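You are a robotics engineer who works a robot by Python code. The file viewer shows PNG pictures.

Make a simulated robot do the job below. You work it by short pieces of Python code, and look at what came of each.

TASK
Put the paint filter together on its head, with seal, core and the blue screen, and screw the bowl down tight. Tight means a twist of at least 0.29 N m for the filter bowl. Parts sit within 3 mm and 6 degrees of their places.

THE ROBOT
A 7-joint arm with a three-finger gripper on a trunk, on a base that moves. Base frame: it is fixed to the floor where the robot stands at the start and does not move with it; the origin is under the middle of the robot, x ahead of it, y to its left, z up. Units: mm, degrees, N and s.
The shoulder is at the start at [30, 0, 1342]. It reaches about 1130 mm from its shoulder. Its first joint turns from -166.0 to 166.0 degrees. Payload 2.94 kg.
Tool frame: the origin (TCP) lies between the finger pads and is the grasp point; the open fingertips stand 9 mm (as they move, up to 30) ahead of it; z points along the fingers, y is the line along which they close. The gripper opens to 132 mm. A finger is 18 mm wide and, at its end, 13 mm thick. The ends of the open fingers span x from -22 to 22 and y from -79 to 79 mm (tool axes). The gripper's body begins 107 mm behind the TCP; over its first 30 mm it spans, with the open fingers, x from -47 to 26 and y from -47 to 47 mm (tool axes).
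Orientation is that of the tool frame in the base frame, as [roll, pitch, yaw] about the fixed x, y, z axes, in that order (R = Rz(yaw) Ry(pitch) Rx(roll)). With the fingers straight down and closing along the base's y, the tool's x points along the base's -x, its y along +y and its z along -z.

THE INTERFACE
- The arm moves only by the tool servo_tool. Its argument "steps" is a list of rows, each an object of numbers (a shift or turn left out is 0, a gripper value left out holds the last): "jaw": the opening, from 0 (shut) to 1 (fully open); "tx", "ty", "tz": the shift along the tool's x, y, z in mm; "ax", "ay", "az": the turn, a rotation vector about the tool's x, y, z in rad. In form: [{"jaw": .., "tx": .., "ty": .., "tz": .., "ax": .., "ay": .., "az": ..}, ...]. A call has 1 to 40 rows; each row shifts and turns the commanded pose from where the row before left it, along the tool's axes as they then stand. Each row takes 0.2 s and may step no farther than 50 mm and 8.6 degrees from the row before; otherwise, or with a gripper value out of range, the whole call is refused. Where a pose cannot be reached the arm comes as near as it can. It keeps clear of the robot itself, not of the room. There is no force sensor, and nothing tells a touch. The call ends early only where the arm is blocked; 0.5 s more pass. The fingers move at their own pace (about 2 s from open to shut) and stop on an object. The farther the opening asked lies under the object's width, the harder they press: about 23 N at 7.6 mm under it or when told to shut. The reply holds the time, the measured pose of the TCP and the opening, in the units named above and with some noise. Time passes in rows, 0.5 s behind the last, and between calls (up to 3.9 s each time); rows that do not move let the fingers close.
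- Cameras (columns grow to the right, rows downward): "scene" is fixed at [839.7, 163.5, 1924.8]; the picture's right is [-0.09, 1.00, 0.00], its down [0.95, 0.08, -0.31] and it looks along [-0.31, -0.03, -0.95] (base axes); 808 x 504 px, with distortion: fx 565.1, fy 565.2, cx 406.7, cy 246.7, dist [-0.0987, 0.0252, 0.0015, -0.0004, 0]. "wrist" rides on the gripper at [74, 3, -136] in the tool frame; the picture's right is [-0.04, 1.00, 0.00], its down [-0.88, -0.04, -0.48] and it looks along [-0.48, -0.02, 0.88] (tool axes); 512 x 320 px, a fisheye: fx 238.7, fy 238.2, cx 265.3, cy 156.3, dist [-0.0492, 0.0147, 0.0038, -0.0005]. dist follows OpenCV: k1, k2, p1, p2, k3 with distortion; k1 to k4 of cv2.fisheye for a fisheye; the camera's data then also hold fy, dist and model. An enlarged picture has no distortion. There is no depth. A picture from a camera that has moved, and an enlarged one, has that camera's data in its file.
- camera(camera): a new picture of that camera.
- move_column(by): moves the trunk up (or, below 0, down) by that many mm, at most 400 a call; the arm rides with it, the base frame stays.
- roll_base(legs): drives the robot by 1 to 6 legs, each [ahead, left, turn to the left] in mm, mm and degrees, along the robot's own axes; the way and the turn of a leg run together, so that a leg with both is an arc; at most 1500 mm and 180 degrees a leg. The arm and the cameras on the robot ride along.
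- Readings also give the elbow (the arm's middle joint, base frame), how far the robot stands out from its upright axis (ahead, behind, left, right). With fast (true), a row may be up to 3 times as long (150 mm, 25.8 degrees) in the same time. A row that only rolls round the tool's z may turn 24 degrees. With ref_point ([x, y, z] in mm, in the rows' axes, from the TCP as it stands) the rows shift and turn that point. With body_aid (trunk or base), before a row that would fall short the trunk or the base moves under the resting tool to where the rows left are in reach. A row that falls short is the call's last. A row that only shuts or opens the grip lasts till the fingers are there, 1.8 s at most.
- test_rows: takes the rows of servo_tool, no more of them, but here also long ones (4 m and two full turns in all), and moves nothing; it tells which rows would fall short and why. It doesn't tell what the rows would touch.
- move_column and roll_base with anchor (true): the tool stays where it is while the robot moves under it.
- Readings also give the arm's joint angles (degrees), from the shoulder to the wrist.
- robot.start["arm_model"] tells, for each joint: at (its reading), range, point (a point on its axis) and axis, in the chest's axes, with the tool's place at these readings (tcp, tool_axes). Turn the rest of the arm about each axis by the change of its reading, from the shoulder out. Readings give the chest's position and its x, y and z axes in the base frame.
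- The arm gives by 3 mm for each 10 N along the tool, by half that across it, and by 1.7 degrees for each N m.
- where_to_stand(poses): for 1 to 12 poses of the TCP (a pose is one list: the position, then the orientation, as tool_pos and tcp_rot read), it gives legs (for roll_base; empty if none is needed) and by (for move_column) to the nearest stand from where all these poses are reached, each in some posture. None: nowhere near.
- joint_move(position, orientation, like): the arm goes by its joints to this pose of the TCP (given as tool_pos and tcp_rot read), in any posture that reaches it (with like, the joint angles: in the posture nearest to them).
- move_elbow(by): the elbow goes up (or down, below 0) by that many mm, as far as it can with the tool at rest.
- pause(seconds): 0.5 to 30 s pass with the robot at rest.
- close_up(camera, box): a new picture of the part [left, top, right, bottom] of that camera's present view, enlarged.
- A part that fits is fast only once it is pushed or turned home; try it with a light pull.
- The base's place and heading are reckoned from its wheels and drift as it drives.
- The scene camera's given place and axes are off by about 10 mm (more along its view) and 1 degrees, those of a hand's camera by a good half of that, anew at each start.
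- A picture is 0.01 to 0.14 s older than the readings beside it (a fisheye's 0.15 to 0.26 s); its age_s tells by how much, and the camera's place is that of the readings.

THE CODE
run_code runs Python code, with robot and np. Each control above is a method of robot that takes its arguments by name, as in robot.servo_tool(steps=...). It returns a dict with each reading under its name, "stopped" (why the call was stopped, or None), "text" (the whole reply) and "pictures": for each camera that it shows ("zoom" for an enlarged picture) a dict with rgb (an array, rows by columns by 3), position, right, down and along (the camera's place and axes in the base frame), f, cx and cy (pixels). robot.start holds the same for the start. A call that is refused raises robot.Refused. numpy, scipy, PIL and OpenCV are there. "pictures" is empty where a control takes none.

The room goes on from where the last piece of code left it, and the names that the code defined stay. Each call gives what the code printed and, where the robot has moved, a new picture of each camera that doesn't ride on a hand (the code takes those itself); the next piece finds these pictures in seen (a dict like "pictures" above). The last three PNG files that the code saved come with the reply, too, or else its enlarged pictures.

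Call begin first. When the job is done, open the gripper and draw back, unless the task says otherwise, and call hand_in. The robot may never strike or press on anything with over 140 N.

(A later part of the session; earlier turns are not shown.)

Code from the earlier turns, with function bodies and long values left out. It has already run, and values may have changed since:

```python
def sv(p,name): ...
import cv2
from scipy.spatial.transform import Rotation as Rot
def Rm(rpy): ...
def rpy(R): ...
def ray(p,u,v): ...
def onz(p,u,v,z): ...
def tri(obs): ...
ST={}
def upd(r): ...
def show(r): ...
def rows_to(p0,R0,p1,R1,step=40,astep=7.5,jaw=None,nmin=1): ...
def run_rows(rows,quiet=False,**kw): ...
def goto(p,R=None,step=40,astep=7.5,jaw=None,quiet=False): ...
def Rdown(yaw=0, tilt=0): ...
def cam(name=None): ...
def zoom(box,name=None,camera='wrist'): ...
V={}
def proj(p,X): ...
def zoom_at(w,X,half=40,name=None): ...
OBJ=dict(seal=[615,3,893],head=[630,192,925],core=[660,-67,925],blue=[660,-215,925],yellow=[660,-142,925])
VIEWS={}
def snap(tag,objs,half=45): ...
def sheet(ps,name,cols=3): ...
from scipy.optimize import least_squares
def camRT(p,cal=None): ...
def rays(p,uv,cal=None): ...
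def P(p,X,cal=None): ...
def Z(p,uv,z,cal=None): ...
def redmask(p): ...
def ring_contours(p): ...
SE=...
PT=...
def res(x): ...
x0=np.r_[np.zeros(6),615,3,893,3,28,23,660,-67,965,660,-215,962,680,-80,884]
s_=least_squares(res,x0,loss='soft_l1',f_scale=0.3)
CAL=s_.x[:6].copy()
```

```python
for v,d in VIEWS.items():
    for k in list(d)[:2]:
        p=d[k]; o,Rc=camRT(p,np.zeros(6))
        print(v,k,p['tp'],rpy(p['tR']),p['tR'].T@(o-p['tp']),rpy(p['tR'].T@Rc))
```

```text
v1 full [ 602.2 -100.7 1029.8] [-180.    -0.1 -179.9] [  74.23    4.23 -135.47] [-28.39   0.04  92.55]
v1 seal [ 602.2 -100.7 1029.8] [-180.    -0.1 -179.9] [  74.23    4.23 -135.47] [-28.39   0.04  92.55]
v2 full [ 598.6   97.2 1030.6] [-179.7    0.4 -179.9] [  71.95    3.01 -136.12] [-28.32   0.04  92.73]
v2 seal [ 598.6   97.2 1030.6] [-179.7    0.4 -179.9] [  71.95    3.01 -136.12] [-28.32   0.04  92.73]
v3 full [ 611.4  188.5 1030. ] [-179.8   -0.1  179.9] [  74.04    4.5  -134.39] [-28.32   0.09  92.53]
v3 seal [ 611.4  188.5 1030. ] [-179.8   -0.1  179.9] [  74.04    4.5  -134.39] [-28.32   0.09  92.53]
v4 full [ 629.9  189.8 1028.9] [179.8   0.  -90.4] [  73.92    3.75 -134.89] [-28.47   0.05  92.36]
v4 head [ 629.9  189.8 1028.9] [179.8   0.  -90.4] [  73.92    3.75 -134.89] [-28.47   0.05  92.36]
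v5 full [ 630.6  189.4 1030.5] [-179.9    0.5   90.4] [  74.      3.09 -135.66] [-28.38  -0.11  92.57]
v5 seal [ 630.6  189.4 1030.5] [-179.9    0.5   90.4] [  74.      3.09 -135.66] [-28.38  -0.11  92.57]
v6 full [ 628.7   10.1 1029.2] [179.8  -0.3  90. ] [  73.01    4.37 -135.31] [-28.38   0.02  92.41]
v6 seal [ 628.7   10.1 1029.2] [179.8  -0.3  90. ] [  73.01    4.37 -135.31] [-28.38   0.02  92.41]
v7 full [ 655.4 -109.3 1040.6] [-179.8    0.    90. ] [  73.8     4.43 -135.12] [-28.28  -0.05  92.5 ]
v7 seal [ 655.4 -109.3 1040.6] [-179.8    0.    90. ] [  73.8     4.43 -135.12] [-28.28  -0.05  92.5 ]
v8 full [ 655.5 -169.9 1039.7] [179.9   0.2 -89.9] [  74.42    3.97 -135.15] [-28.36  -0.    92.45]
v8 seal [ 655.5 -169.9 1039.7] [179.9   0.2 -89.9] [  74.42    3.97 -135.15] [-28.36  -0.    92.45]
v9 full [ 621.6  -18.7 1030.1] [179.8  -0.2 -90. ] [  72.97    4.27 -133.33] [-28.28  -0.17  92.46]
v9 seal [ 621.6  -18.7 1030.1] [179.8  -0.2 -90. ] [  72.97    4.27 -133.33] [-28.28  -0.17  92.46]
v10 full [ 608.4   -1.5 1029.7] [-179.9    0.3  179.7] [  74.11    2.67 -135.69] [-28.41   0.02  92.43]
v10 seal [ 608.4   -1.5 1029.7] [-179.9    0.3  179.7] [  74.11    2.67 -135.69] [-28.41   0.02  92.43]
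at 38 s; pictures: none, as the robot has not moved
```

```python
for i in range(8):
    r=upd(robot.pause(seconds=0.5)); w=cam(); 
    p=zoom_at(w,OBJ['seal'],45)
    co,ci=ring_contours(p)
    e=cv2.fitEllipse(co.astype(np.float32))[0]
    print(r['tool_pos'],r['tcp_rot'],w['position'],p['position'],np.array(w['along'])*100,(np.array(e)-[p['cx'],p['cy']])/p['f']*300, r['chest position'])
```

```text
[608.4, -1.5, 1029.7] [-179.9, 0.3, 179.7] [ 533.6    1.8 1165. ] [ 533.6    1.8 1165. ] [ 47.99  -2.39 -87.71] [ 15.1 -52.2] [7.7, 1.3, 1340.1]
[608.4, -1.5, 1029.7] [-179.9, 0.3, 179.7] [ 533.5    1.8 1165. ] [ 533.5    1.8 1165. ] [ 47.99  -2.39 -87.7 ] [ 15.09 -52.2 ] [7.7, 1.2, 1340.1]
[608.4, -1.5, 1029.7] [-179.9, 0.3, 179.7] [ 533.5    1.8 1165. ] [ 533.5    1.8 1165. ] [ 47.99  -2.39 -87.71] [ 15.09 -52.17] [7.7, 1.3, 1340.1]
[608.4, -1.5, 1029.7] [-179.9, 0.3, 179.7] [ 533.5    1.8 1165. ] [ 533.5    1.8 1165. ] [ 47.99  -2.39 -87.71] [ 15.1  -52.18] [7.7, 1.3, 1340.1]
[608.4, -1.5, 1029.7] [-179.9, 0.3, 179.7] [ 533.5    1.8 1165. ] [ 533.5    1.8 1165. ] [ 47.99  -2.39 -87.7 ] [ 15.08 -52.2 ] [7.7, 1.3, 1340.1]
[608.4, -1.5, 1029.7] [-179.9, 0.3, 179.7] [ 533.5    1.8 1165. ] [ 533.5    1.8 1165. ] [ 47.99  -2.39 -87.7 ] [ 15.09 -52.2 ] [7.7, 1.3, 1340.1]
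[608.4, -1.5, 1029.6] [-179.9, 0.3, 179.7] [ 533.5    1.8 1165. ] [ 533.5    1.8 1165. ] [ 47.99  -2.39 -87.71] [ 15.09 -52.16] [7.7, 1.2, 1340.1]
[608.4, -1.5, 1029.7] [-179.9, 0.3, 179.7] [ 533.5    1.8 1165. ] [ 533.5    1.8 1165. ] [ 47.99  -2.39 -87.71] [ 15.09 -52.19] [7.7, 1.3, 1340.1]
at 42 s; pictures: scene, 101_zoom.png, 104_zoom.png, 107_zoom.png
```

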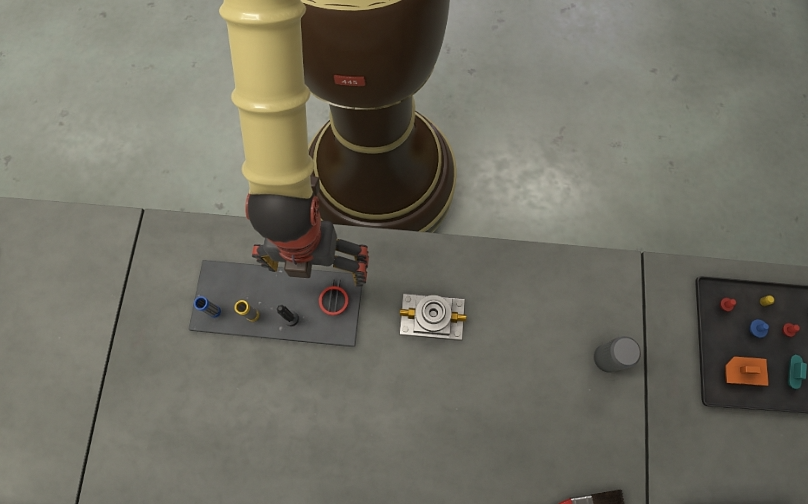

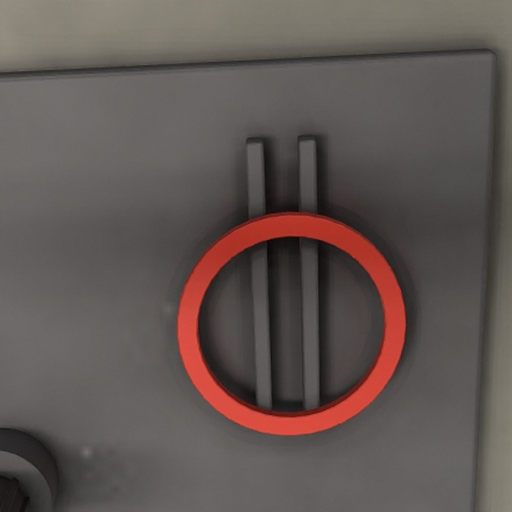

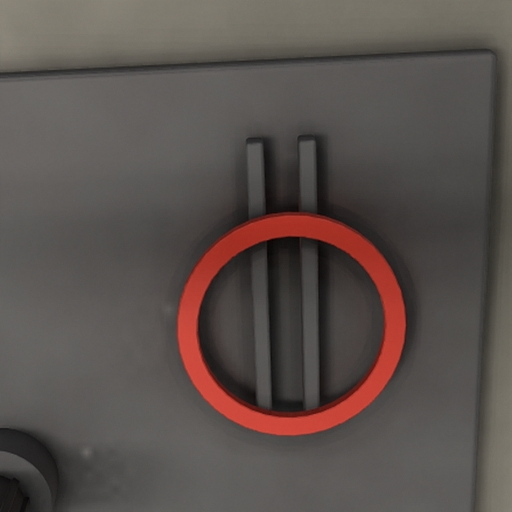

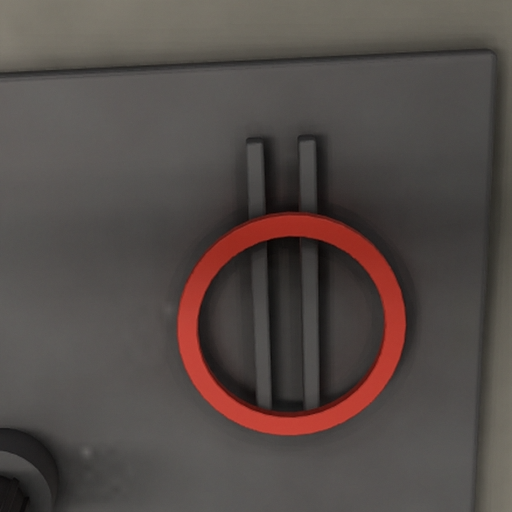

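```python
Rc0=Rm([-28.36,0,92.5]); oc0=np.array([73.8,3.9,-135.2])
MODE='tool'
def camRT(p,cal=None):
    cal=CAL if cal is None else cal
    if MODE=='tool' and 'tp' in p:
        Rc=p['tR']@Rc0; o=p['tp']+p['tR']@oc0
    else:
        Rc=np.stack([p['right'],p['down'],p['along']],1).astype(float)
        U,_,Vt=np.linalg.svd(Rc); Rc=U@Vt; o=np.array(p['position'],float)
    return o+Rc@cal[:3],Rc@Rot.from_rotvec(np.radians(cal[3:6])).as_matrix()
SE=SE[:5]
for MODE in ['cam','tool']:
    s_=least_squares(res,x0,loss='soft_l1',f_scale=0.3)
    print(MODE,s_.x[:6],s_.x[6:12],s_.x[12:]); print(np.sqrt(np.mean(s_.fun**2)), s_.fun[-34:])
```

```text
cam [-0.08 -3.94  3.52  0.72 -0.52  0.44] [628.61  10.37 871.88   3.43  27.63  22.43] [ 668.45  -65.78  962.98  666.77 -215.93  940.01  688.28  -84.41  859.77]
0.1642656103246177 [-0.24  0.25 -1.07 -0.06  0.37  1.14 -0.07  0.36  0.03 -0.    1.63 -0.43 -1.13 -0.22  0.24  1.24 -0.13  0.12  0.14  0.34 -0.37 -0.29  0.26  0.58  0.09 -0.02
  0.07 -0.   -0.   -0.24  0.21  0.36 -0.26  0.22]
tool [ 1.82 -2.5   0.44  0.72 -0.78 -0.07] [628.08  11.22 874.36   3.4   27.74  22.52] [ 668.45  -65.1   965.76  667.36 -215.4   942.59  688.37  -84.09  862.25]
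0.14321526126927683 [-0.3   0.33 -1.45  0.26  0.28  0.15 -1.08  0.    0.24  0.79  0.28 -0.88 -1.37  0.    0.03  0.02 -0.81  0.04  0.31  0.27 -0.13  0.07  0.58  0.25  0.05 -0.42
  0.48  0.24  0.11 -0.15  0.03  0.36 -0.39 -0.04]
at 42 s; pictures: none, as the robot has not moved
```

```python
OBJ.update(seal=[628,11,874],core=[668,-65,915],blue=[667,-215,905],yellow=[667,-140,905],head=[640,200,910])
goto([540,-20,1020],Rdown(0,-35),quiet=True)
goto([540,-20,960],Rdown(0,-35)); snap('t1',['seal','core'],48)
goto([540,195,960],Rdown(0,-35)); snap('t2',['head'],48)
goto([540,195,1030],Rdown(0,-35),quiet=True)
goto([570,195,1020],Rdown(0,25)); snap('t3',['head'],40)
goto([580,-25,1020],Rdown(0,25)); snap('t4',['seal','core'],45)
sheet([VIEWS[v][k] for v,k in [('t1','seal'),('t1','core'),('t2','head'),('t3','head')]],'a.png',2)
sheet([VIEWS[v][k] for v,k in [('t4','seal'),('t4','core')]],'b.png',2)
```

```text
t 45.5 pos [541.5, -21.3, 959.3] rot [179.9, 35.1, -179.5] grip 131.8 J [3.8, 13.4, 61.5, 100.5, -5.0, -30.9, 0.8] stopped None
t 47.6 pos [538.2, 196.5, 958.8] rot [-179.8, 34.8, -180.0] grip 131.8 J [-28.8, 18.7, 54.9, 97.9, 36.3, -28.0, -8.6] stopped None
t 52.9 pos [554.1, 194.9, 1025.6] rot [-179.6, 9.3, -179.8] grip 131.8 J [-22.1, 45.2, -10.4, 123.5, 163.8, -13.6, -142.6] stopped None
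t 54.1 pos [552.7, 192.6, 1024.6] rot [-179.6, 9.3, -179.9] grip 131.8 J [-21.9, 45.1, -10.3, 123.6, 163.7, -13.4, -142.6] stopped None
at 55 s; pictures: scene, a.png, b.png
```

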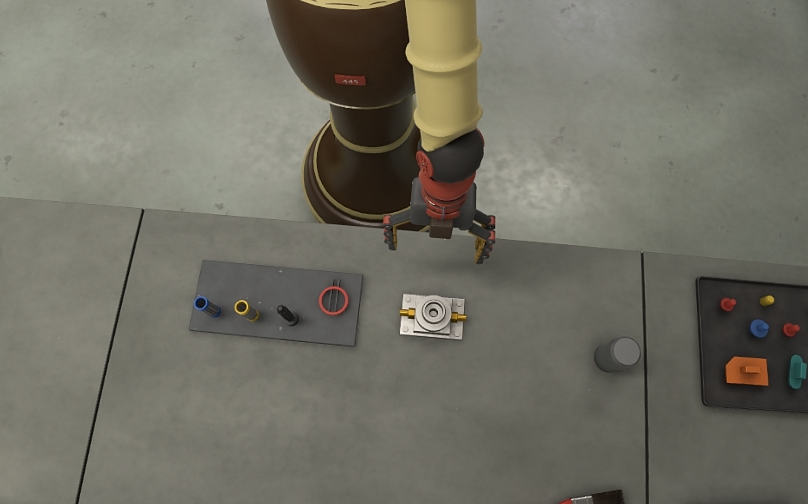

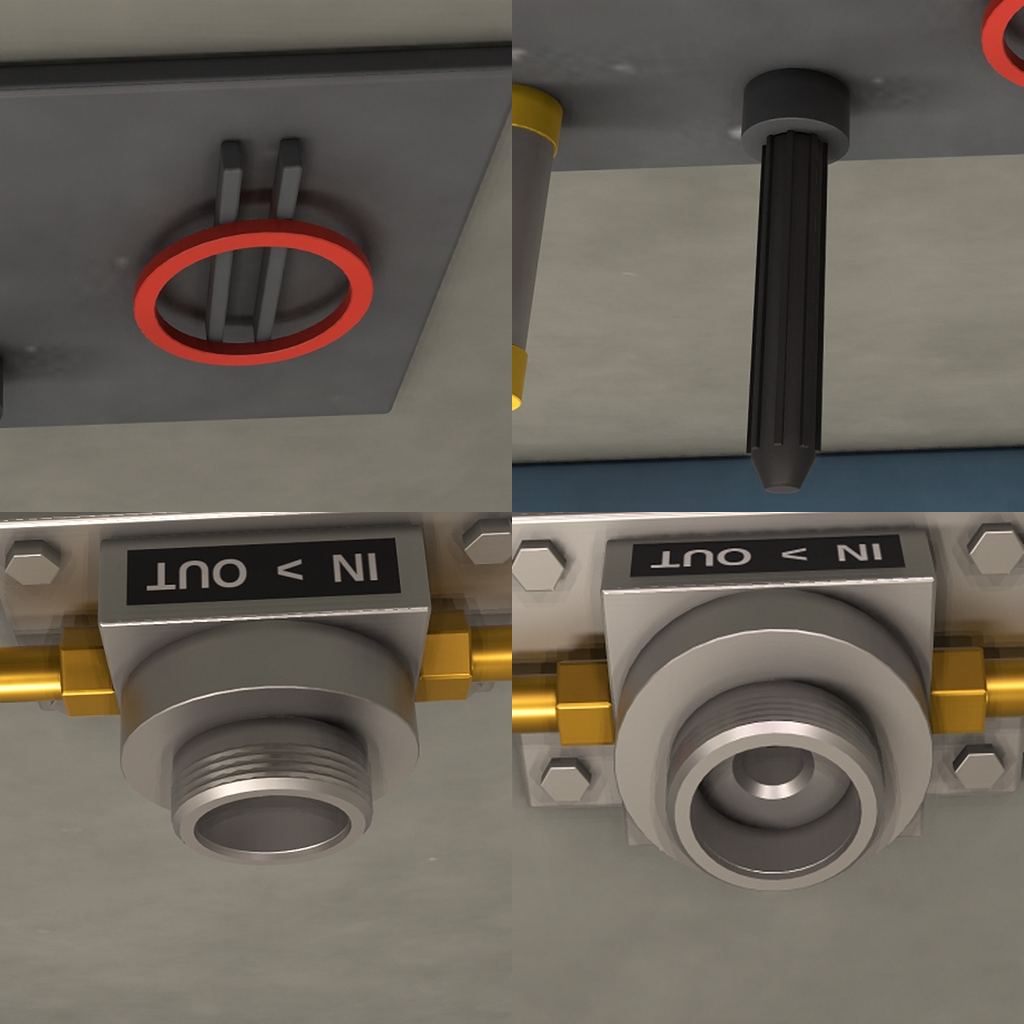

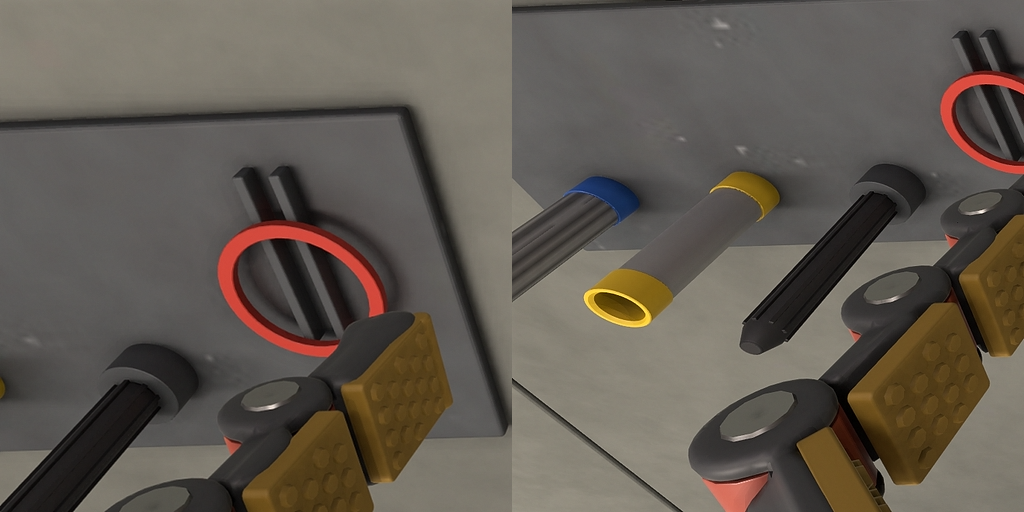

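```python
r=upd(robot.move_column(by=100)); print(r['text'])
r=upd(robot.joint_move(position=[570,195,1150],orientation=[180,0,180],like=[-18,25,31,85,0,36,18])); print(r['text'])
```

```text
time_s: 56.3
tool_pos: [556.0, 193.1, 1123.8]
tcp_rot: [-179.6, 9.3, -179.8]
grip_width: 131.8
joint angles: [-21.9, 45.2, -10.3, 123.5, 163.6, -13.4, -142.5]
elbow: [329.8, 119.0, 1762.0]
trunk travel left (down, up): [-508.0, 32.0]
robot x, y, heading: [1.5, -2.8, -0.2]
stands out: [582.0, 270.0, 282.0, 270.0]
chest position: [8.1, 4.1, 1443.8]
chest axes: [[1.0, 0.0, -0.0054], [0.0, 1.0, -0.0028], [0.0054, 0.0028, 1.0]]
Traceback (most recent call last):
  File "code15", line 3, in <module>
    r=upd(robot.joint_move(position=[570,195,1150],orientation=[180,0,180],like=[-18,25,31,85,0,36,18])); print(r['text'])
          ~~~~~~~~~~~~~~~~^^^^^^^^^^^^^^^^^^^^^^^^^^^^^^^^^^^^^^^^^^^^^^^^^^^^^^^^^^^^^^^^^^^^^^^^^^^^^
Refused: it found no way there; nothing moved
at 56 s; pictures: scene
```

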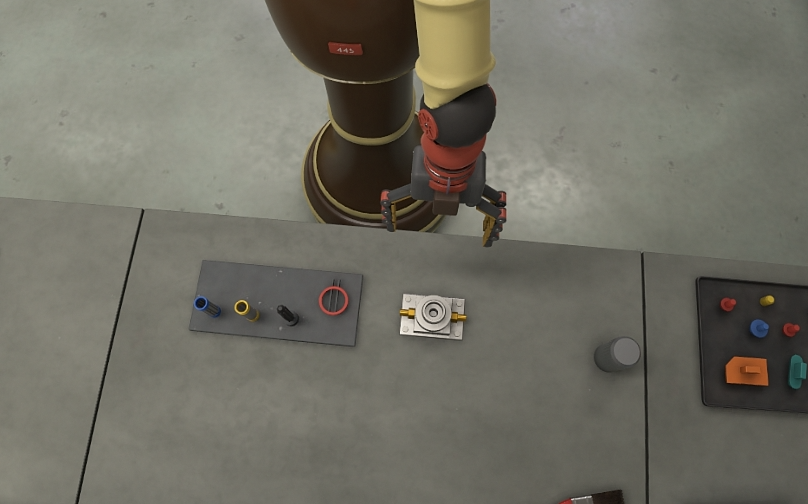

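```python
AM=robot.start['arm_model']
def fk(q,r=None):
    r=r or ST['r']
    T=np.eye(4)
    for i in range(7):
        a=np.array(AM['axis'][i]);a/=np.linalg.norm(a);pt=np.array(AM['point'][i])
        Ri=Rot.from_rotvec(a*np.radians(q[i]-AM['at'][i])).as_matrix()
        Ti=np.eye(4);Ti[:3,:3]=Ri;Ti[:3,3]=pt-Ri@pt; T=T@Ti
    p=T[:3,:3]@np.array(AM['tcp'])+T[:3,3]; R=T[:3,:3]@np.array(AM['tool_axes']).T
    C=np.array(r['chest axes']).T
    return C@p+np.array(r['chest position']),C@R
q=ST['r']['joint angles']; p,R=fk(q); print(p,rpy(R),ST['p'])
for qq in ([-22,45,-10,120,110,-13,-89],[-22,42,-5,116,55,-10,-34],[-22,38,5,108,0,10,22],[-19,25,31,85,0,38,19]):
    p,R=fk(qq); print(qq,p,rpy(R))
    try:
        r=upd(robot.joint_move(position=p.tolist(),orientation=rpy(R).tolist(),like=qq)); show(r)
    except robot.Refused as e:
        print('ref',e); break
```

```text
[ 551.42  194.15 1127.29] [-179.51    9.36 -179.85] [ 556.   193.1 1123.8]
[-22, 45, -10, 120, 110, -13, -89] [ 632.91  185.94 1158.32] [-176.23   23.34  179.14]
t 58.8 pos [632.4, 186.6, 1156.9] rot [-176.1, 23.1, 179.3] grip 131.8 J [-22.4, 44.6, -10.2, 120.4, 111.1, -13.4, -89.9] stopped None
[-22, 42, -5, 116, 55, -10, -34] [ 682.62  226.08 1190.59] [174.9   33.19 177.55]
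t 60.8 pos [683.3, 226.7, 1192.0] rot [174.9, 33.2, 177.3] grip 131.8 J [-22.4, 43.2, -8.5, 118.4, 55.8, -10.4, -34.4] stopped None
[-22, 38, 5, 108, 0, 10, 22] [ 630.28  246.09 1159.87] [172.91  17.47 178.94]
t 63.5 pos [630.2, 246.2, 1160.2] rot [172.8, 17.5, 178.8] grip 131.8 J [-22.2, 44.3, -9.8, 116.4, -0.7, 9.9, 23.0] stopped None
[-19, 25, 31, 85, 0, 38, 19] [ 599.65  200.92 1167.63] [ 179.91    0.84 -180.  ]
t 65.3 pos [600.3, 200.9, 1167.9] rot [180.0, 1.0, 179.8] grip 131.8 J [-19.5, 44.5, -11.7, 110.7, -0.5, 35.2, 20.2] stopped None
at 65 s; pictures: scene
```

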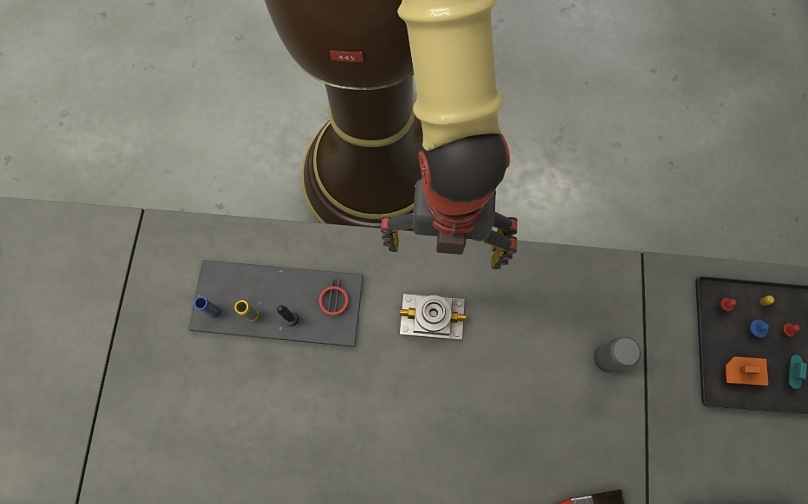

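```python
print(ST['r']['chest position'])
r=upd(robot.move_column(by=float(1340-ST['r']['chest position'][2]))); show(r); print(r['chest position'])
def run_rows(rows,quiet=False,**kw):
    for i in range(0,len(rows),40):
        r=upd(robot.servo_tool(steps=rows[i:i+40],**kw))
        first=r['text'].split('\n')[0]
        if r['stopped'] or not first.startswith('time_s'): print('NOTE:',r['stopped'],'|',first)
        if r['stopped']: break
    if not quiet: show(r)
    return r
goto([590,195,1020],Rdown(0,25)); snap('t3b',['head'],40)
goto([600,-25,1030],Rdown(0,25)); snap('t4b',['seal','core'],45)
goto([620,-25,1040],Rdown(0,0));print(ST['r']['text'])
sheet([VIEWS[v][k] for v,k in [('t3b','head'),('t4b','seal'),('t4b','core')]],'a.png',2)
```

```text
[8.4, 4.9, 1422.3]
t 66.9 pos [600.2, 200.2, 1086.0] rot [180.0, 1.0, 179.8] grip 131.8 J [-19.5, 44.5, -11.7, 110.6, -0.6, 35.4, 20.1] stopped None
[6.6, 2.4, 1339.0]
t 68.2 pos [589.2, 196.6, 1018.6] rot [180.0, -25.2, -179.6] grip 131.8 J [-16.2, 61.5, -11.5, 90.1, 7.5, 63.9, 11.1] stopped None
t 70.9 pos [599.7, -24.4, 1029.6] rot [-180.0, -25.3, 179.9] grip 131.8 J [2.2, 57.7, -8.3, 91.8, -1.0, 63.6, -1.5] stopped None
t 73.3 pos [619.8, -27.2, 1039.3] rot [179.8, -0.1, 180.0] grip 131.8 J [2.8, 44.6, -4.4, 108.5, 0.3, 31.0, -3.0] stopped None
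time_s: 73.3
tool_pos: [619.8, -27.2, 1039.3]
tcp_rot: [179.8, -0.1, 180.0]
grip_width: 131.8
joint angles: [2.8, 44.6, -4.4, 108.5, 0.3, 31.0, -3.0]
elbow: [364.0, -16.2, 1644.3]
joints allow a turn about the tool's z of: [170.0, -170.0]
trunk travel left (down, up): [-404.0, 136.0]
robot x, y, heading: [1.5, -2.8, -0.2]
stands out: [673.0, 270.0, 275.0, 270.0]
chest position: [7.4, 1.0, 1340.4]
chest axes: [[1.0, 0.0, -0.0055], [0.0, 1.0, -0.0007], [0.0055, 0.0007, 1.0]]
at 73 s; pictures: scene, a.png
```

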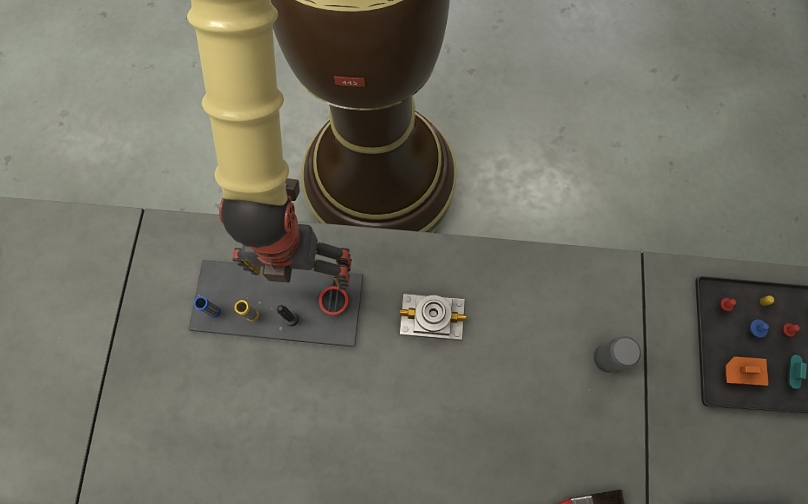

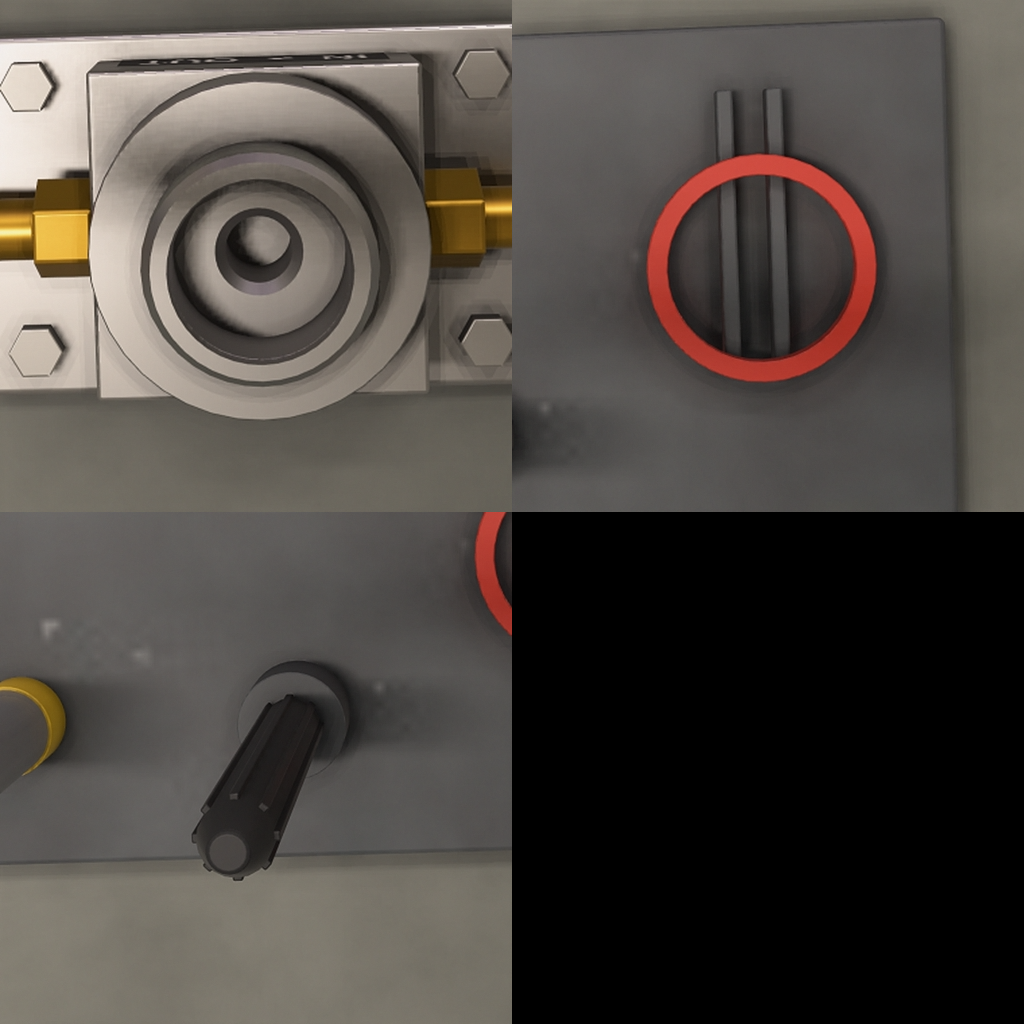

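```python
SEv=['v2','v6','v8','v9','v10','t1','t4b']
SE={v:ring_contours(VIEWS[v]['seal']) for v in SEv}
PT={'core':[('v1','core',291,427),('v6','core',333,386),('v7','core',310,326),('v8','core',232,397),('v9','core',208,358),('v10','core',246,427),('t1','core',271,489),('t4b','core',228,341)],
    'blue':[('v6','blue',285,297),('v7','blue',298,315),('v8','blue',233,319)],
    'spot':[('v1','core',162,263),('v6','core',341,206),('v7','core',369,335),('v8','core',163,91),('v9','core',212,226)],
    'A':[('v3','head',146,124),('v4','head',369,113),('v5','head',173,353),('t2','head',101,114),('t3','head',92,80),('t3b','head',88,73)],
    'B':[('v3','head',450,113),('v4','head',372,399),('v5','head',154,54),('t2','head',430,96),('t3','head',422,66),('t3b','head',419,64)],
    'C':[('v3','head',167,397),('v4','head',59,129),('v5','head',453,344),('t3b','head',100,398)],
    'D':[('v3','head',443,387),('v4','head',95,412),('v5','head',468,41),('t3b','head',427,393)],
    'b1':[('v3','head',85,126),('v4','head',342,24),('v5','head',200,386),('t2','head',32,58),('t3','head',27,57),('t3b','head',26,87)],
    'b2':[('v4','head',351,429),('t3','head',484,41),('t3b','head',482,74)],
    'b3':[('v3','head',108,351),('v4','head',82,37),('v5','head',427,378),('t3','head',54,270),('t3b','head',36,351)],
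    'b4':[('v4','head',126,439),('t3','head',467,257),('t3b','head',487,342)]}
vs=sorted(set(SEv)|{o[0] for obs in PT.values() for o in obs}); nP=len(PT)
def res(x,sp=0.6,sa=0.1):
    sx,sy,zt,h,Ro,Ri=x[6:12]; out=[]
    dv=x[12+3*nP:].reshape(-1,6); cv={v:x[:6]+dv[i] for i,v in enumerate(vs)}
    for v,(co,ci) in SE.items():
        p=VIEWS[v]['seal'];cal=cv[v]
        for c,f,Rr in ((co[::3],np.minimum,Ro),(ci[::3],np.maximum,Ri)):
            rt=np.linalg.norm(Z(p,c,zt,cal)[:,:2]-[sx,sy],axis=1); rb=np.linalg.norm(Z(p,c,zt-h,cal)[:,:2]-[sx,sy],axis=1)
            out.append((f(rt,rb)-Rr)/0.4)
    for k,(n,obs) in enumerate(PT.items()):
        X=x[12+3*k:15+3*k]
        for v,o,u,vv in obs:
            p=VIEWS[v][o]; out.append((P(p,X,cv[v])[0]-[u,vv])/(3 if n=='spot' else 1.5))
    out.append(x[:6]/np.array([5,5,5,.6,.6,.6]))
    out.append((dv/np.array([sp]*3+[sa]*3)).ravel())
    return np.concatenate(out)
X0=[tri([(VIEWS[v][o],u,vv) for v,o,u,vv in obs])[0] for obs in PT.values()]
x0=np.r_[np.zeros(6),628,11,873,3.4,27.7,22.5,np.ravel(X0),np.zeros(6*len(vs))]
FIT={}
for MODE in ['cam','tool']:
    s_=least_squares(res,x0,loss='soft_l1',f_scale=2); FIT[MODE]=s_
    print(MODE,'cost',s_.cost,'cal',s_.x[:6],'seal',s_.x[6:12])
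    print('sd',np.sqrt(np.diag(np.linalg.inv(s_.jac.T@s_.jac)))[:12])
    for k,n in enumerate(PT): print(n,s_.x[12+3*k:15+3*k])
    for v,d in zip(vs,s_.x[12+3*nP:].reshape(-1,6)): print(v,d)
```

```text
cam cost 38.12440895612332 cal [-0.46 -0.21 -1.73  0.69 -0.43  0.44] seal [628.42  10.39 879.95   3.47  27.48  22.32]
sd [0.54 0.76 1.16 0.11 0.11 0.15 0.36 0.38 0.94 0.11 0.1  0.08]
core [668.45 -65.91 970.4 ]
blue [ 666.8  -215.13  947.46]
spot [687.98 -84.51 868.04]
A [606.42 167.15 888.76]
B [607.37 233.2  887.84]
C [672.33 166.47 889.  ]
D [673.37 232.51 888.57]
b1 [610.73 151.5  870.53]
b2 [611.49 248.28 871.29]
b3 [668.22 150.79 869.5 ]
b4 [669.05 247.84 870.43]
t1 [-0.    0.45 -0.04 -0.02 -0.01  0.01]
t2 [-1.22 -0.31  0.22  0.04 -0.12  0.  ]
t3 [ 0.03  0.37 -0.18 -0.05 -0.01  0.04]
t3b [ 0.57  0.14  0.27 -0.01  0.07 -0.04]
t4b [ 0.84 -0.    0.42 -0.02  0.09  0.01]
v1 [-0.08  0.02  0.05 -0.01 -0.    0.  ]
v10 [ 0.51 -0.3   0.42  0.03  0.05 -0.01]
v2 [-0.36 -0.11  0.07  0.02 -0.04 -0.  ]
v3 [-0.12 -0.01 -0.27 -0.   -0.01 -0.03]
v4 [ 0.12  0.14  0.35 -0.03 -0.01  0.05]
v5 [-0.13  0.02 -0.33  0.   -0.01 -0.02]
v6 [-0.48 -0.19 -0.18  0.06 -0.06  0.01]
v7 [ 0.27  0.23  0.04 -0.03  0.01  0.02]
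v8 [-0.1   0.03 -0.14 -0.03  0.01 -0.  ]
v9 [-0.01 -0.49 -0.77  0.09  0.02 -0.01]
tool cost 39.3192984680798 cal [-0.55 -0.41 -2.52  0.64 -0.48  0.48] seal [628.21  10.9  880.39   3.46  27.52  22.36]
sd [0.55 0.77 1.18 0.11 0.11 0.15 0.37 0.38 0.93 0.11 0.1  0.09]
core [668.32 -65.67 970.74]
blue [ 666.4  -215.07  948.21]
spot [687.74 -84.39 868.56]
A [607.55 167.03 887.  ]
B [608.58 233.71 886.09]
C [674.07 166.27 887.28]
D [675.12 232.89 887.  ]
b1 [611.9  151.2  868.56]
b2 [612.83 248.92 869.38]
b3 [669.93 150.4  867.61]
b4 [670.91 248.34 868.56]
t1 [ 0.17 -0.   -0.56  0.    0.02  0.03]
t2 [-1.15  0.14  0.28 -0.02 -0.12  0.01]
t3 [-0.27 -0.28 -0.13  0.05 -0.04  0.02]
t3b [-0.24 -0.33  0.18  0.05 -0.04 -0.  ]
t4b [-0.22  0.02  0.25 -0.03 -0.02  0.03]
v1 [ 0.41 -0.04 -0.02 -0.    0.05 -0.01]
v10 [ 0.31 -0.12 -0.08  0.01  0.04 -0.01]
v2 [-0.46  0.78  0.09 -0.11 -0.06 -0.03]
v3 [ 0.65 -0.   -0.04 -0.    0.1  -0.  ]
v4 [-0.36  0.24  0.36 -0.04 -0.06 -0.01]
v5 [-0.03 -0.14 -0.65  0.02 -0.   -0.  ]
v6 [-0.01  0.14 -0.25  0.01  0.   -0.02]
v7 [ 0.5   0.07 -0.01 -0.01  0.02  0.04]
v8 [ 0.25 -0.14 -0.16 -0.03  0.09 -0.01]
v9 [ 0.22 -0.24  0.67  0.1   0.01 -0.02]
at 73 s; pictures: none, as the robot has not moved
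```

```python
from scipy.ndimage import map_coordinates, gaussian_filter, maximum_filter
MODE='cam'; s_=FIT['cam']; CAL=s_.x[:6].copy()
CV={v:CAL+d for v,d in zip(vs,s_.x[12+3*nP:].reshape(-1,6))}
def gradmag(p,sig=1.0):
    g=gaussian_filter(np.log(p['rgb'].astype(float).mean(2)+15),sig); gy,gx=np.gradient(g); return gx,gy
def circ(c,r,z,n=120,a0=0,a1=360):
    a=np.radians(np.linspace(a0,a1,n,endpoint=(a1-a0<360))); return np.c_[c[0]+r*np.cos(a),c[1]+r*np.sin(a),np.full(n,z)]
def escore(p,G,c,r,z,cal=None,cap=0.04):
    uv=P(p,circ(c,r,z),cal); t=np.roll(uv,-1,0)-np.roll(uv,1,0); n=np.c_[t[:,1],-t[:,0]]; n/=np.linalg.norm(n,axis=1,keepdims=True)
    gx=map_coordinates(G[0],[uv[:,1],uv[:,0]],order=1); gy=map_coordinates(G[1],[uv[:,1],uv[:,0]],order=1)
    return np.mean(np.tanh(np.abs(gx*n[:,0]+gy*n[:,1])/cap))
HV=['v3','v4','v5','t2','t3','t3b']; GG={v:gradmag(VIEWS[v]['head']) for v in HV}
HC=np.array([639.87,199.83])
zs=np.arange(880,935,0.5); rs=np.arange(4,36,0.25)
H=np.array([[sum(escore(VIEWS[v]['head'],GG[v],HC,r,z,CV[v]) for v in HV) for r in rs] for z in zs])
pk=(H==maximum_filter(H,5)); L=sorted([(H[i,j],zs[i],rs[j]) for i,j in zip(*np.where(pk))],reverse=True)[:16]
for l in L: print(np.array(l))
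def overlay(p,circs,cal=None,scale=1,pts=()):
    im=cv2.resize(p['rgb'].copy(),None,fx=scale,fy=scale,interpolation=cv2.INTER_CUBIC)
    for k,(c,r,z) in enumerate(circs):
        col=[(0,255,0),(255,0,255),(0,255,255),(255,255,0),(255,80,0),(80,120,255)][k%6]
        for u in P(p,circ(c,r,z,72),cal): cv2.circle(im,(int(round((u[0]+.5)*scale-.5)),int(round((u[1]+.5)*scale-.5))),1,col,-1)
    for X in pts:
        u=P(p,X,cal)[0]; cv2.drawMarker(im,(int(round((u[0]+.5)*scale-.5)),int(round((u[1]+.5)*scale-.5))),(255,255,255),cv2.MARKER_CROSS,12,1)
    return im
sheet([overlay(VIEWS[v]['head'],[(HC,l[2],l[1]) for l in L[:7]],CV[v]) for v in HV],'a.png',3)
```

```text
[  5.6  920.5   16.75]
[  5.02 904.    32.5 ]
[  4.94 904.     8.5 ]
[  4.82 902.5    6.25]
[  4.75 920.5   19.75]
[  4.52 918.5   21.5 ]
[  4.41 918.5   16.25]
[  4.18 916.    22.  ]
[  4.04 895.     5.25]
[  3.83 910.    15.  ]
[  3.83 905.    21.5 ]
[  3.83 892.     6.  ]
[  3.79 908.    15.75]
[  3.72 903.    16.75]
[  3.72 896.    19.25]
[  3.66 899.5   18.  ]
at 73 s; pictures: a.png
```

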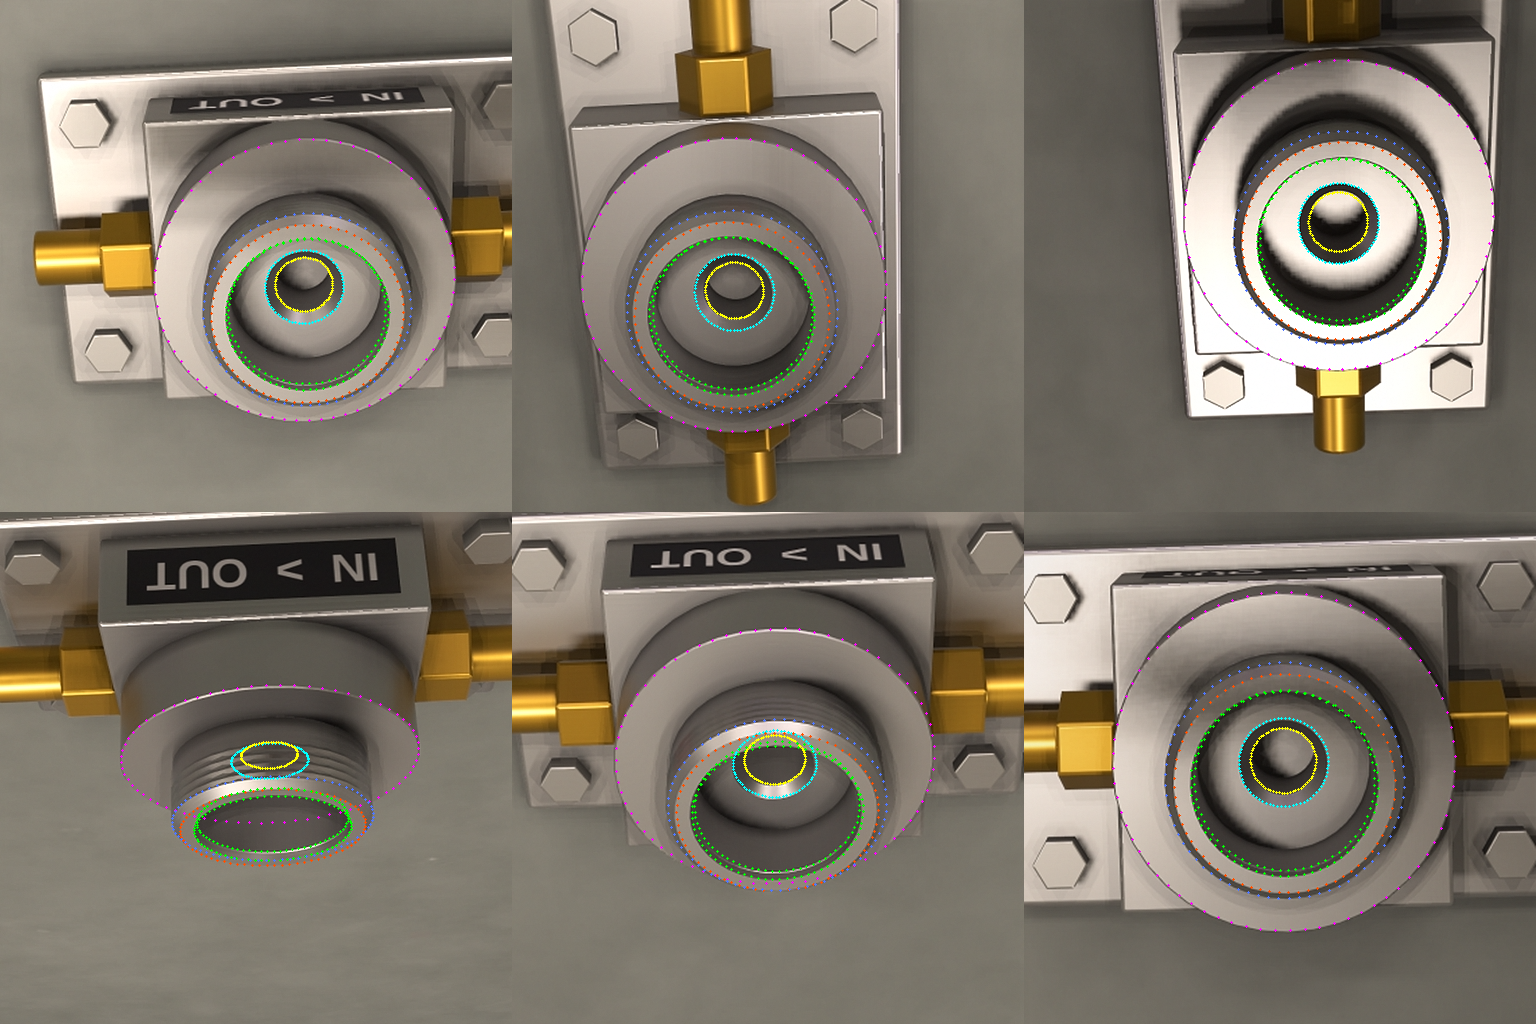

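```python
def jaw(j,n=3):
    r=upd(robot.servo_tool(steps=[{'jaw':float(j)}]+[{'jaw':float(j)}]*n)); return r
def zz(box,name=None):
    p=zoom(box,name); p['tp']=ST['p'].copy(); p['tR']=ST['R'].copy(); p['gw']=ST['r']['grip_width']; return p
goto([560,110,1040],Rdown(0))
FG={}
for wd in (70,55,25,0):
    r=jaw(wd/132,5); show(r)
    FG[wd]=zz([195,80,335,220])
    u=proj(seen['scene'],ST['p']+[0,0,10])[0]
    FG[wd,'s']=zoom([u[0]-60,u[1]-45,u[0]+60,u[1]+45],camera='scene')
sheet([FG[w] for w in (70,55,25,0)],'a.png',2)
sheet([FG[w,'s'] for w in (70,55,25,0)],'b.png',2)
```

```text
t 75.3 pos [561.0, 111.1, 1040.3] rot [179.8, -0.1, 180.0] grip 131.8 J [-11.7, 39.3, -1.0, 115.0, 0.3, 26.4, 11.5] stopped None
t 78.3 pos [561.8, 108.5, 1041.1] rot [-179.9, 0.0, 179.8] grip 70.4 J [-11.6, 39.2, -0.9, 115.0, 0.0, 26.4, 11.7] stopped None
t 80.1 pos [560.0, 109.8, 1041.6] rot [-179.9, -0.1, 179.8] grip 55.2 J [-11.7, 39.3, -0.9, 114.9, -0.1, 26.4, 11.8] stopped None
t 82.1 pos [560.5, 110.4, 1041.3] rot [-179.8, 0.1, 179.8] grip 25.2 J [-11.7, 39.3, -0.9, 115.0, -0.3, 26.2, 12.1] stopped None
t 84.1 pos [561.5, 111.9, 1039.5] rot [-179.8, 0.1, 179.8] grip 0.0 J [-11.8, 39.3, -0.9, 114.9, -0.4, 26.3, 12.3] stopped None
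at 84 s; pictures: scene, a.png, b.png
```

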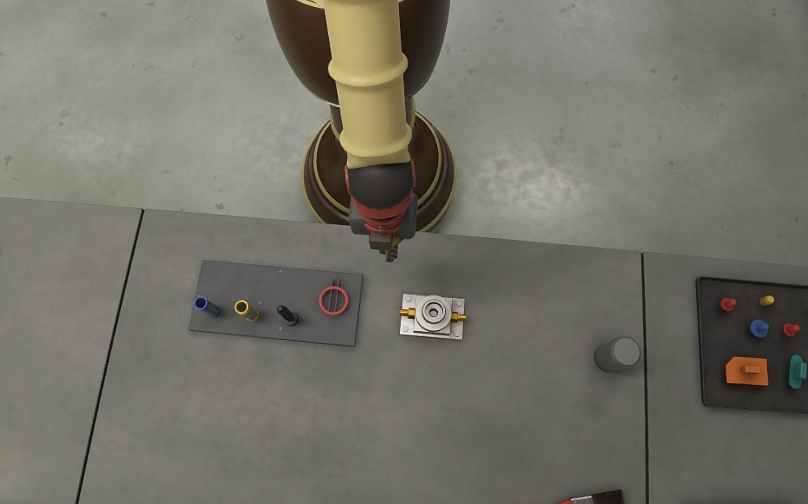

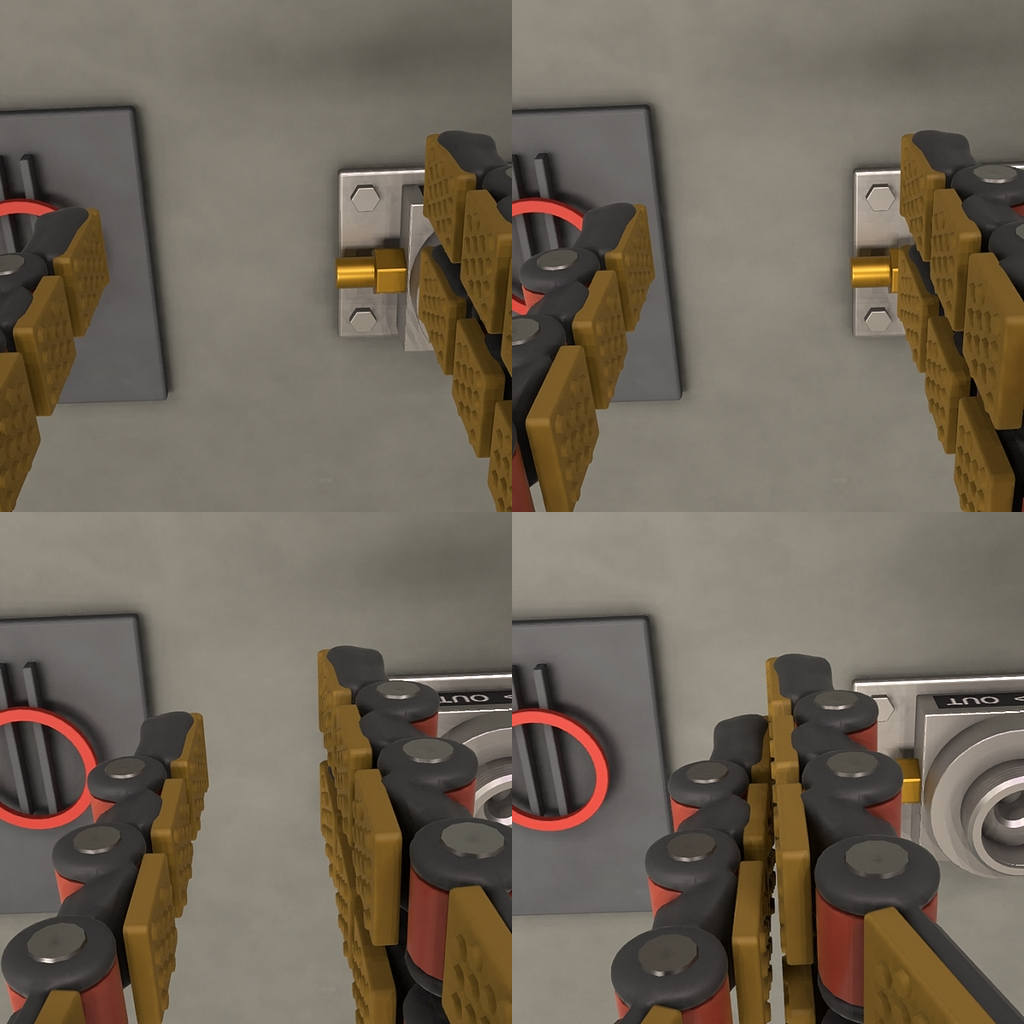

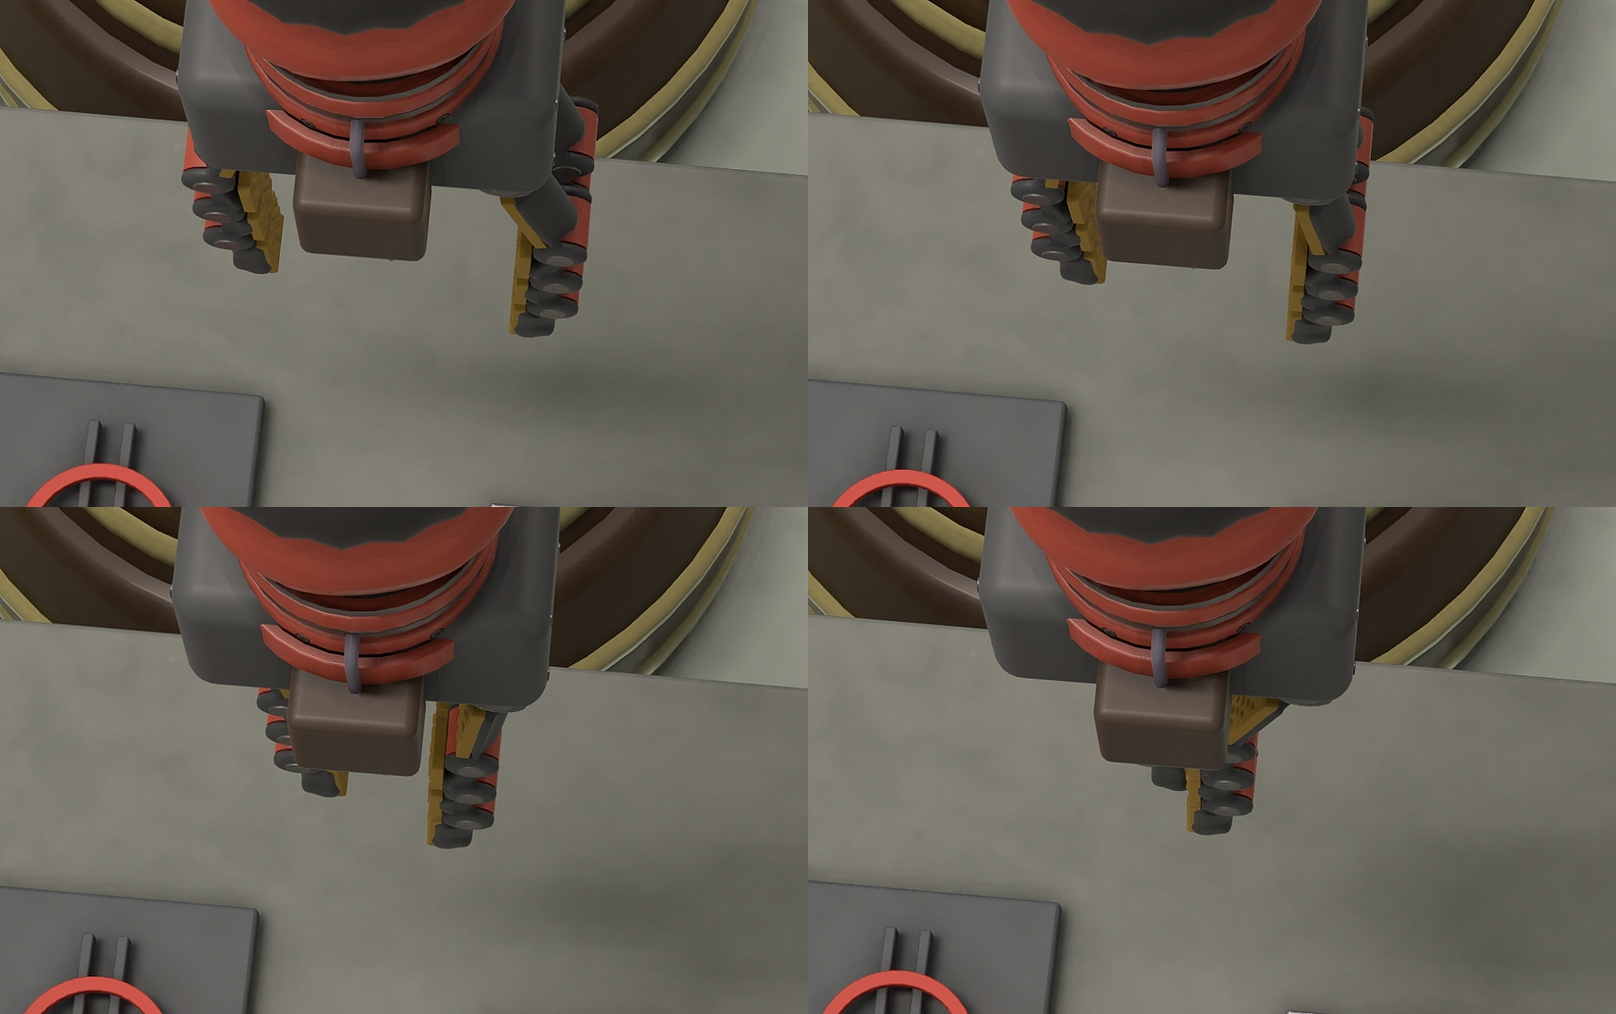

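```python
for w,uv in zip((70,55,25,0),[(133,107),(136,106),(137,105),(135,106)]):
    p=FG[w]; o,Rc=camRT(p,np.zeros(6)); tR=Rc@Rc0.T; tp=o-tR@oc0
    print(w,p['tp'],tp,rpy(tR),Z(p,uv,868)[0],Z(p,{70:(366,197),55:(369,197),25:(0,0),0:(0,0)}[w],870.5)[0])
def toolpose(p):
    o,Rc=camRT(p,np.zeros(6)); tR=Rc@Rc0.T; return o-tR@oc0,tR
def trays(p,uv):
    tp,tR=toolpose(p); o,d=rays(p,uv); return tR.T@(o-tp),d@tR
def tplane(p,uv,ax,val):
    o,d=trays(p,uv); return o+d*((val-o[ax])/d[:,ax:ax+1])
print(trays(FG[55],[256,256]))
for w in (70,55,25): 
    pass
r=jaw(55/132,3); show(r)
FG['L']=zz([205,125,255,175],'a.png'); FG['R']=zz([285,105,345,185],'b.png')
```

```text
70 [ 561.8  108.5 1041.1] [ 560.31  110.03 1040.81] [-179.93    0.01  179.92] [568.97  59.6  868.  ] [610.32 149.87 870.5 ]
55 [ 560.   109.8 1041.6] [ 561.58  110.45 1040.3 ] [-179.89   -0.01  180.  ] [569.8   61.22 868.  ] [611.33 151.41 870.5 ]
25 [ 560.5  110.4 1041.3] [ 562.07  109.87 1040.77] [-179.84    0.2   179.96] [570.66  60.82 868.  ] [528.88  16.36 870.5 ]
0 [ 561.5  111.9 1039.5] [ 560.94  110.66 1040.45] [-179.77    0.1   179.92] [569.48  60.61 868.  ] [527.37  17.   870.5 ]
(array([  74.83,    3.49, -136.63]), array([[-0.44, -0.03,  0.9 ]]))
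t 86.1 pos [561.7, 111.7, 1039.6] rot [-179.9, 0.1, 179.9] grip 54.8 J [-11.7, 39.2, -0.8, 115.0, -0.2, 26.2, 12.0] stopped None
at 86 s; pictures: scene, a.png, b.png
```

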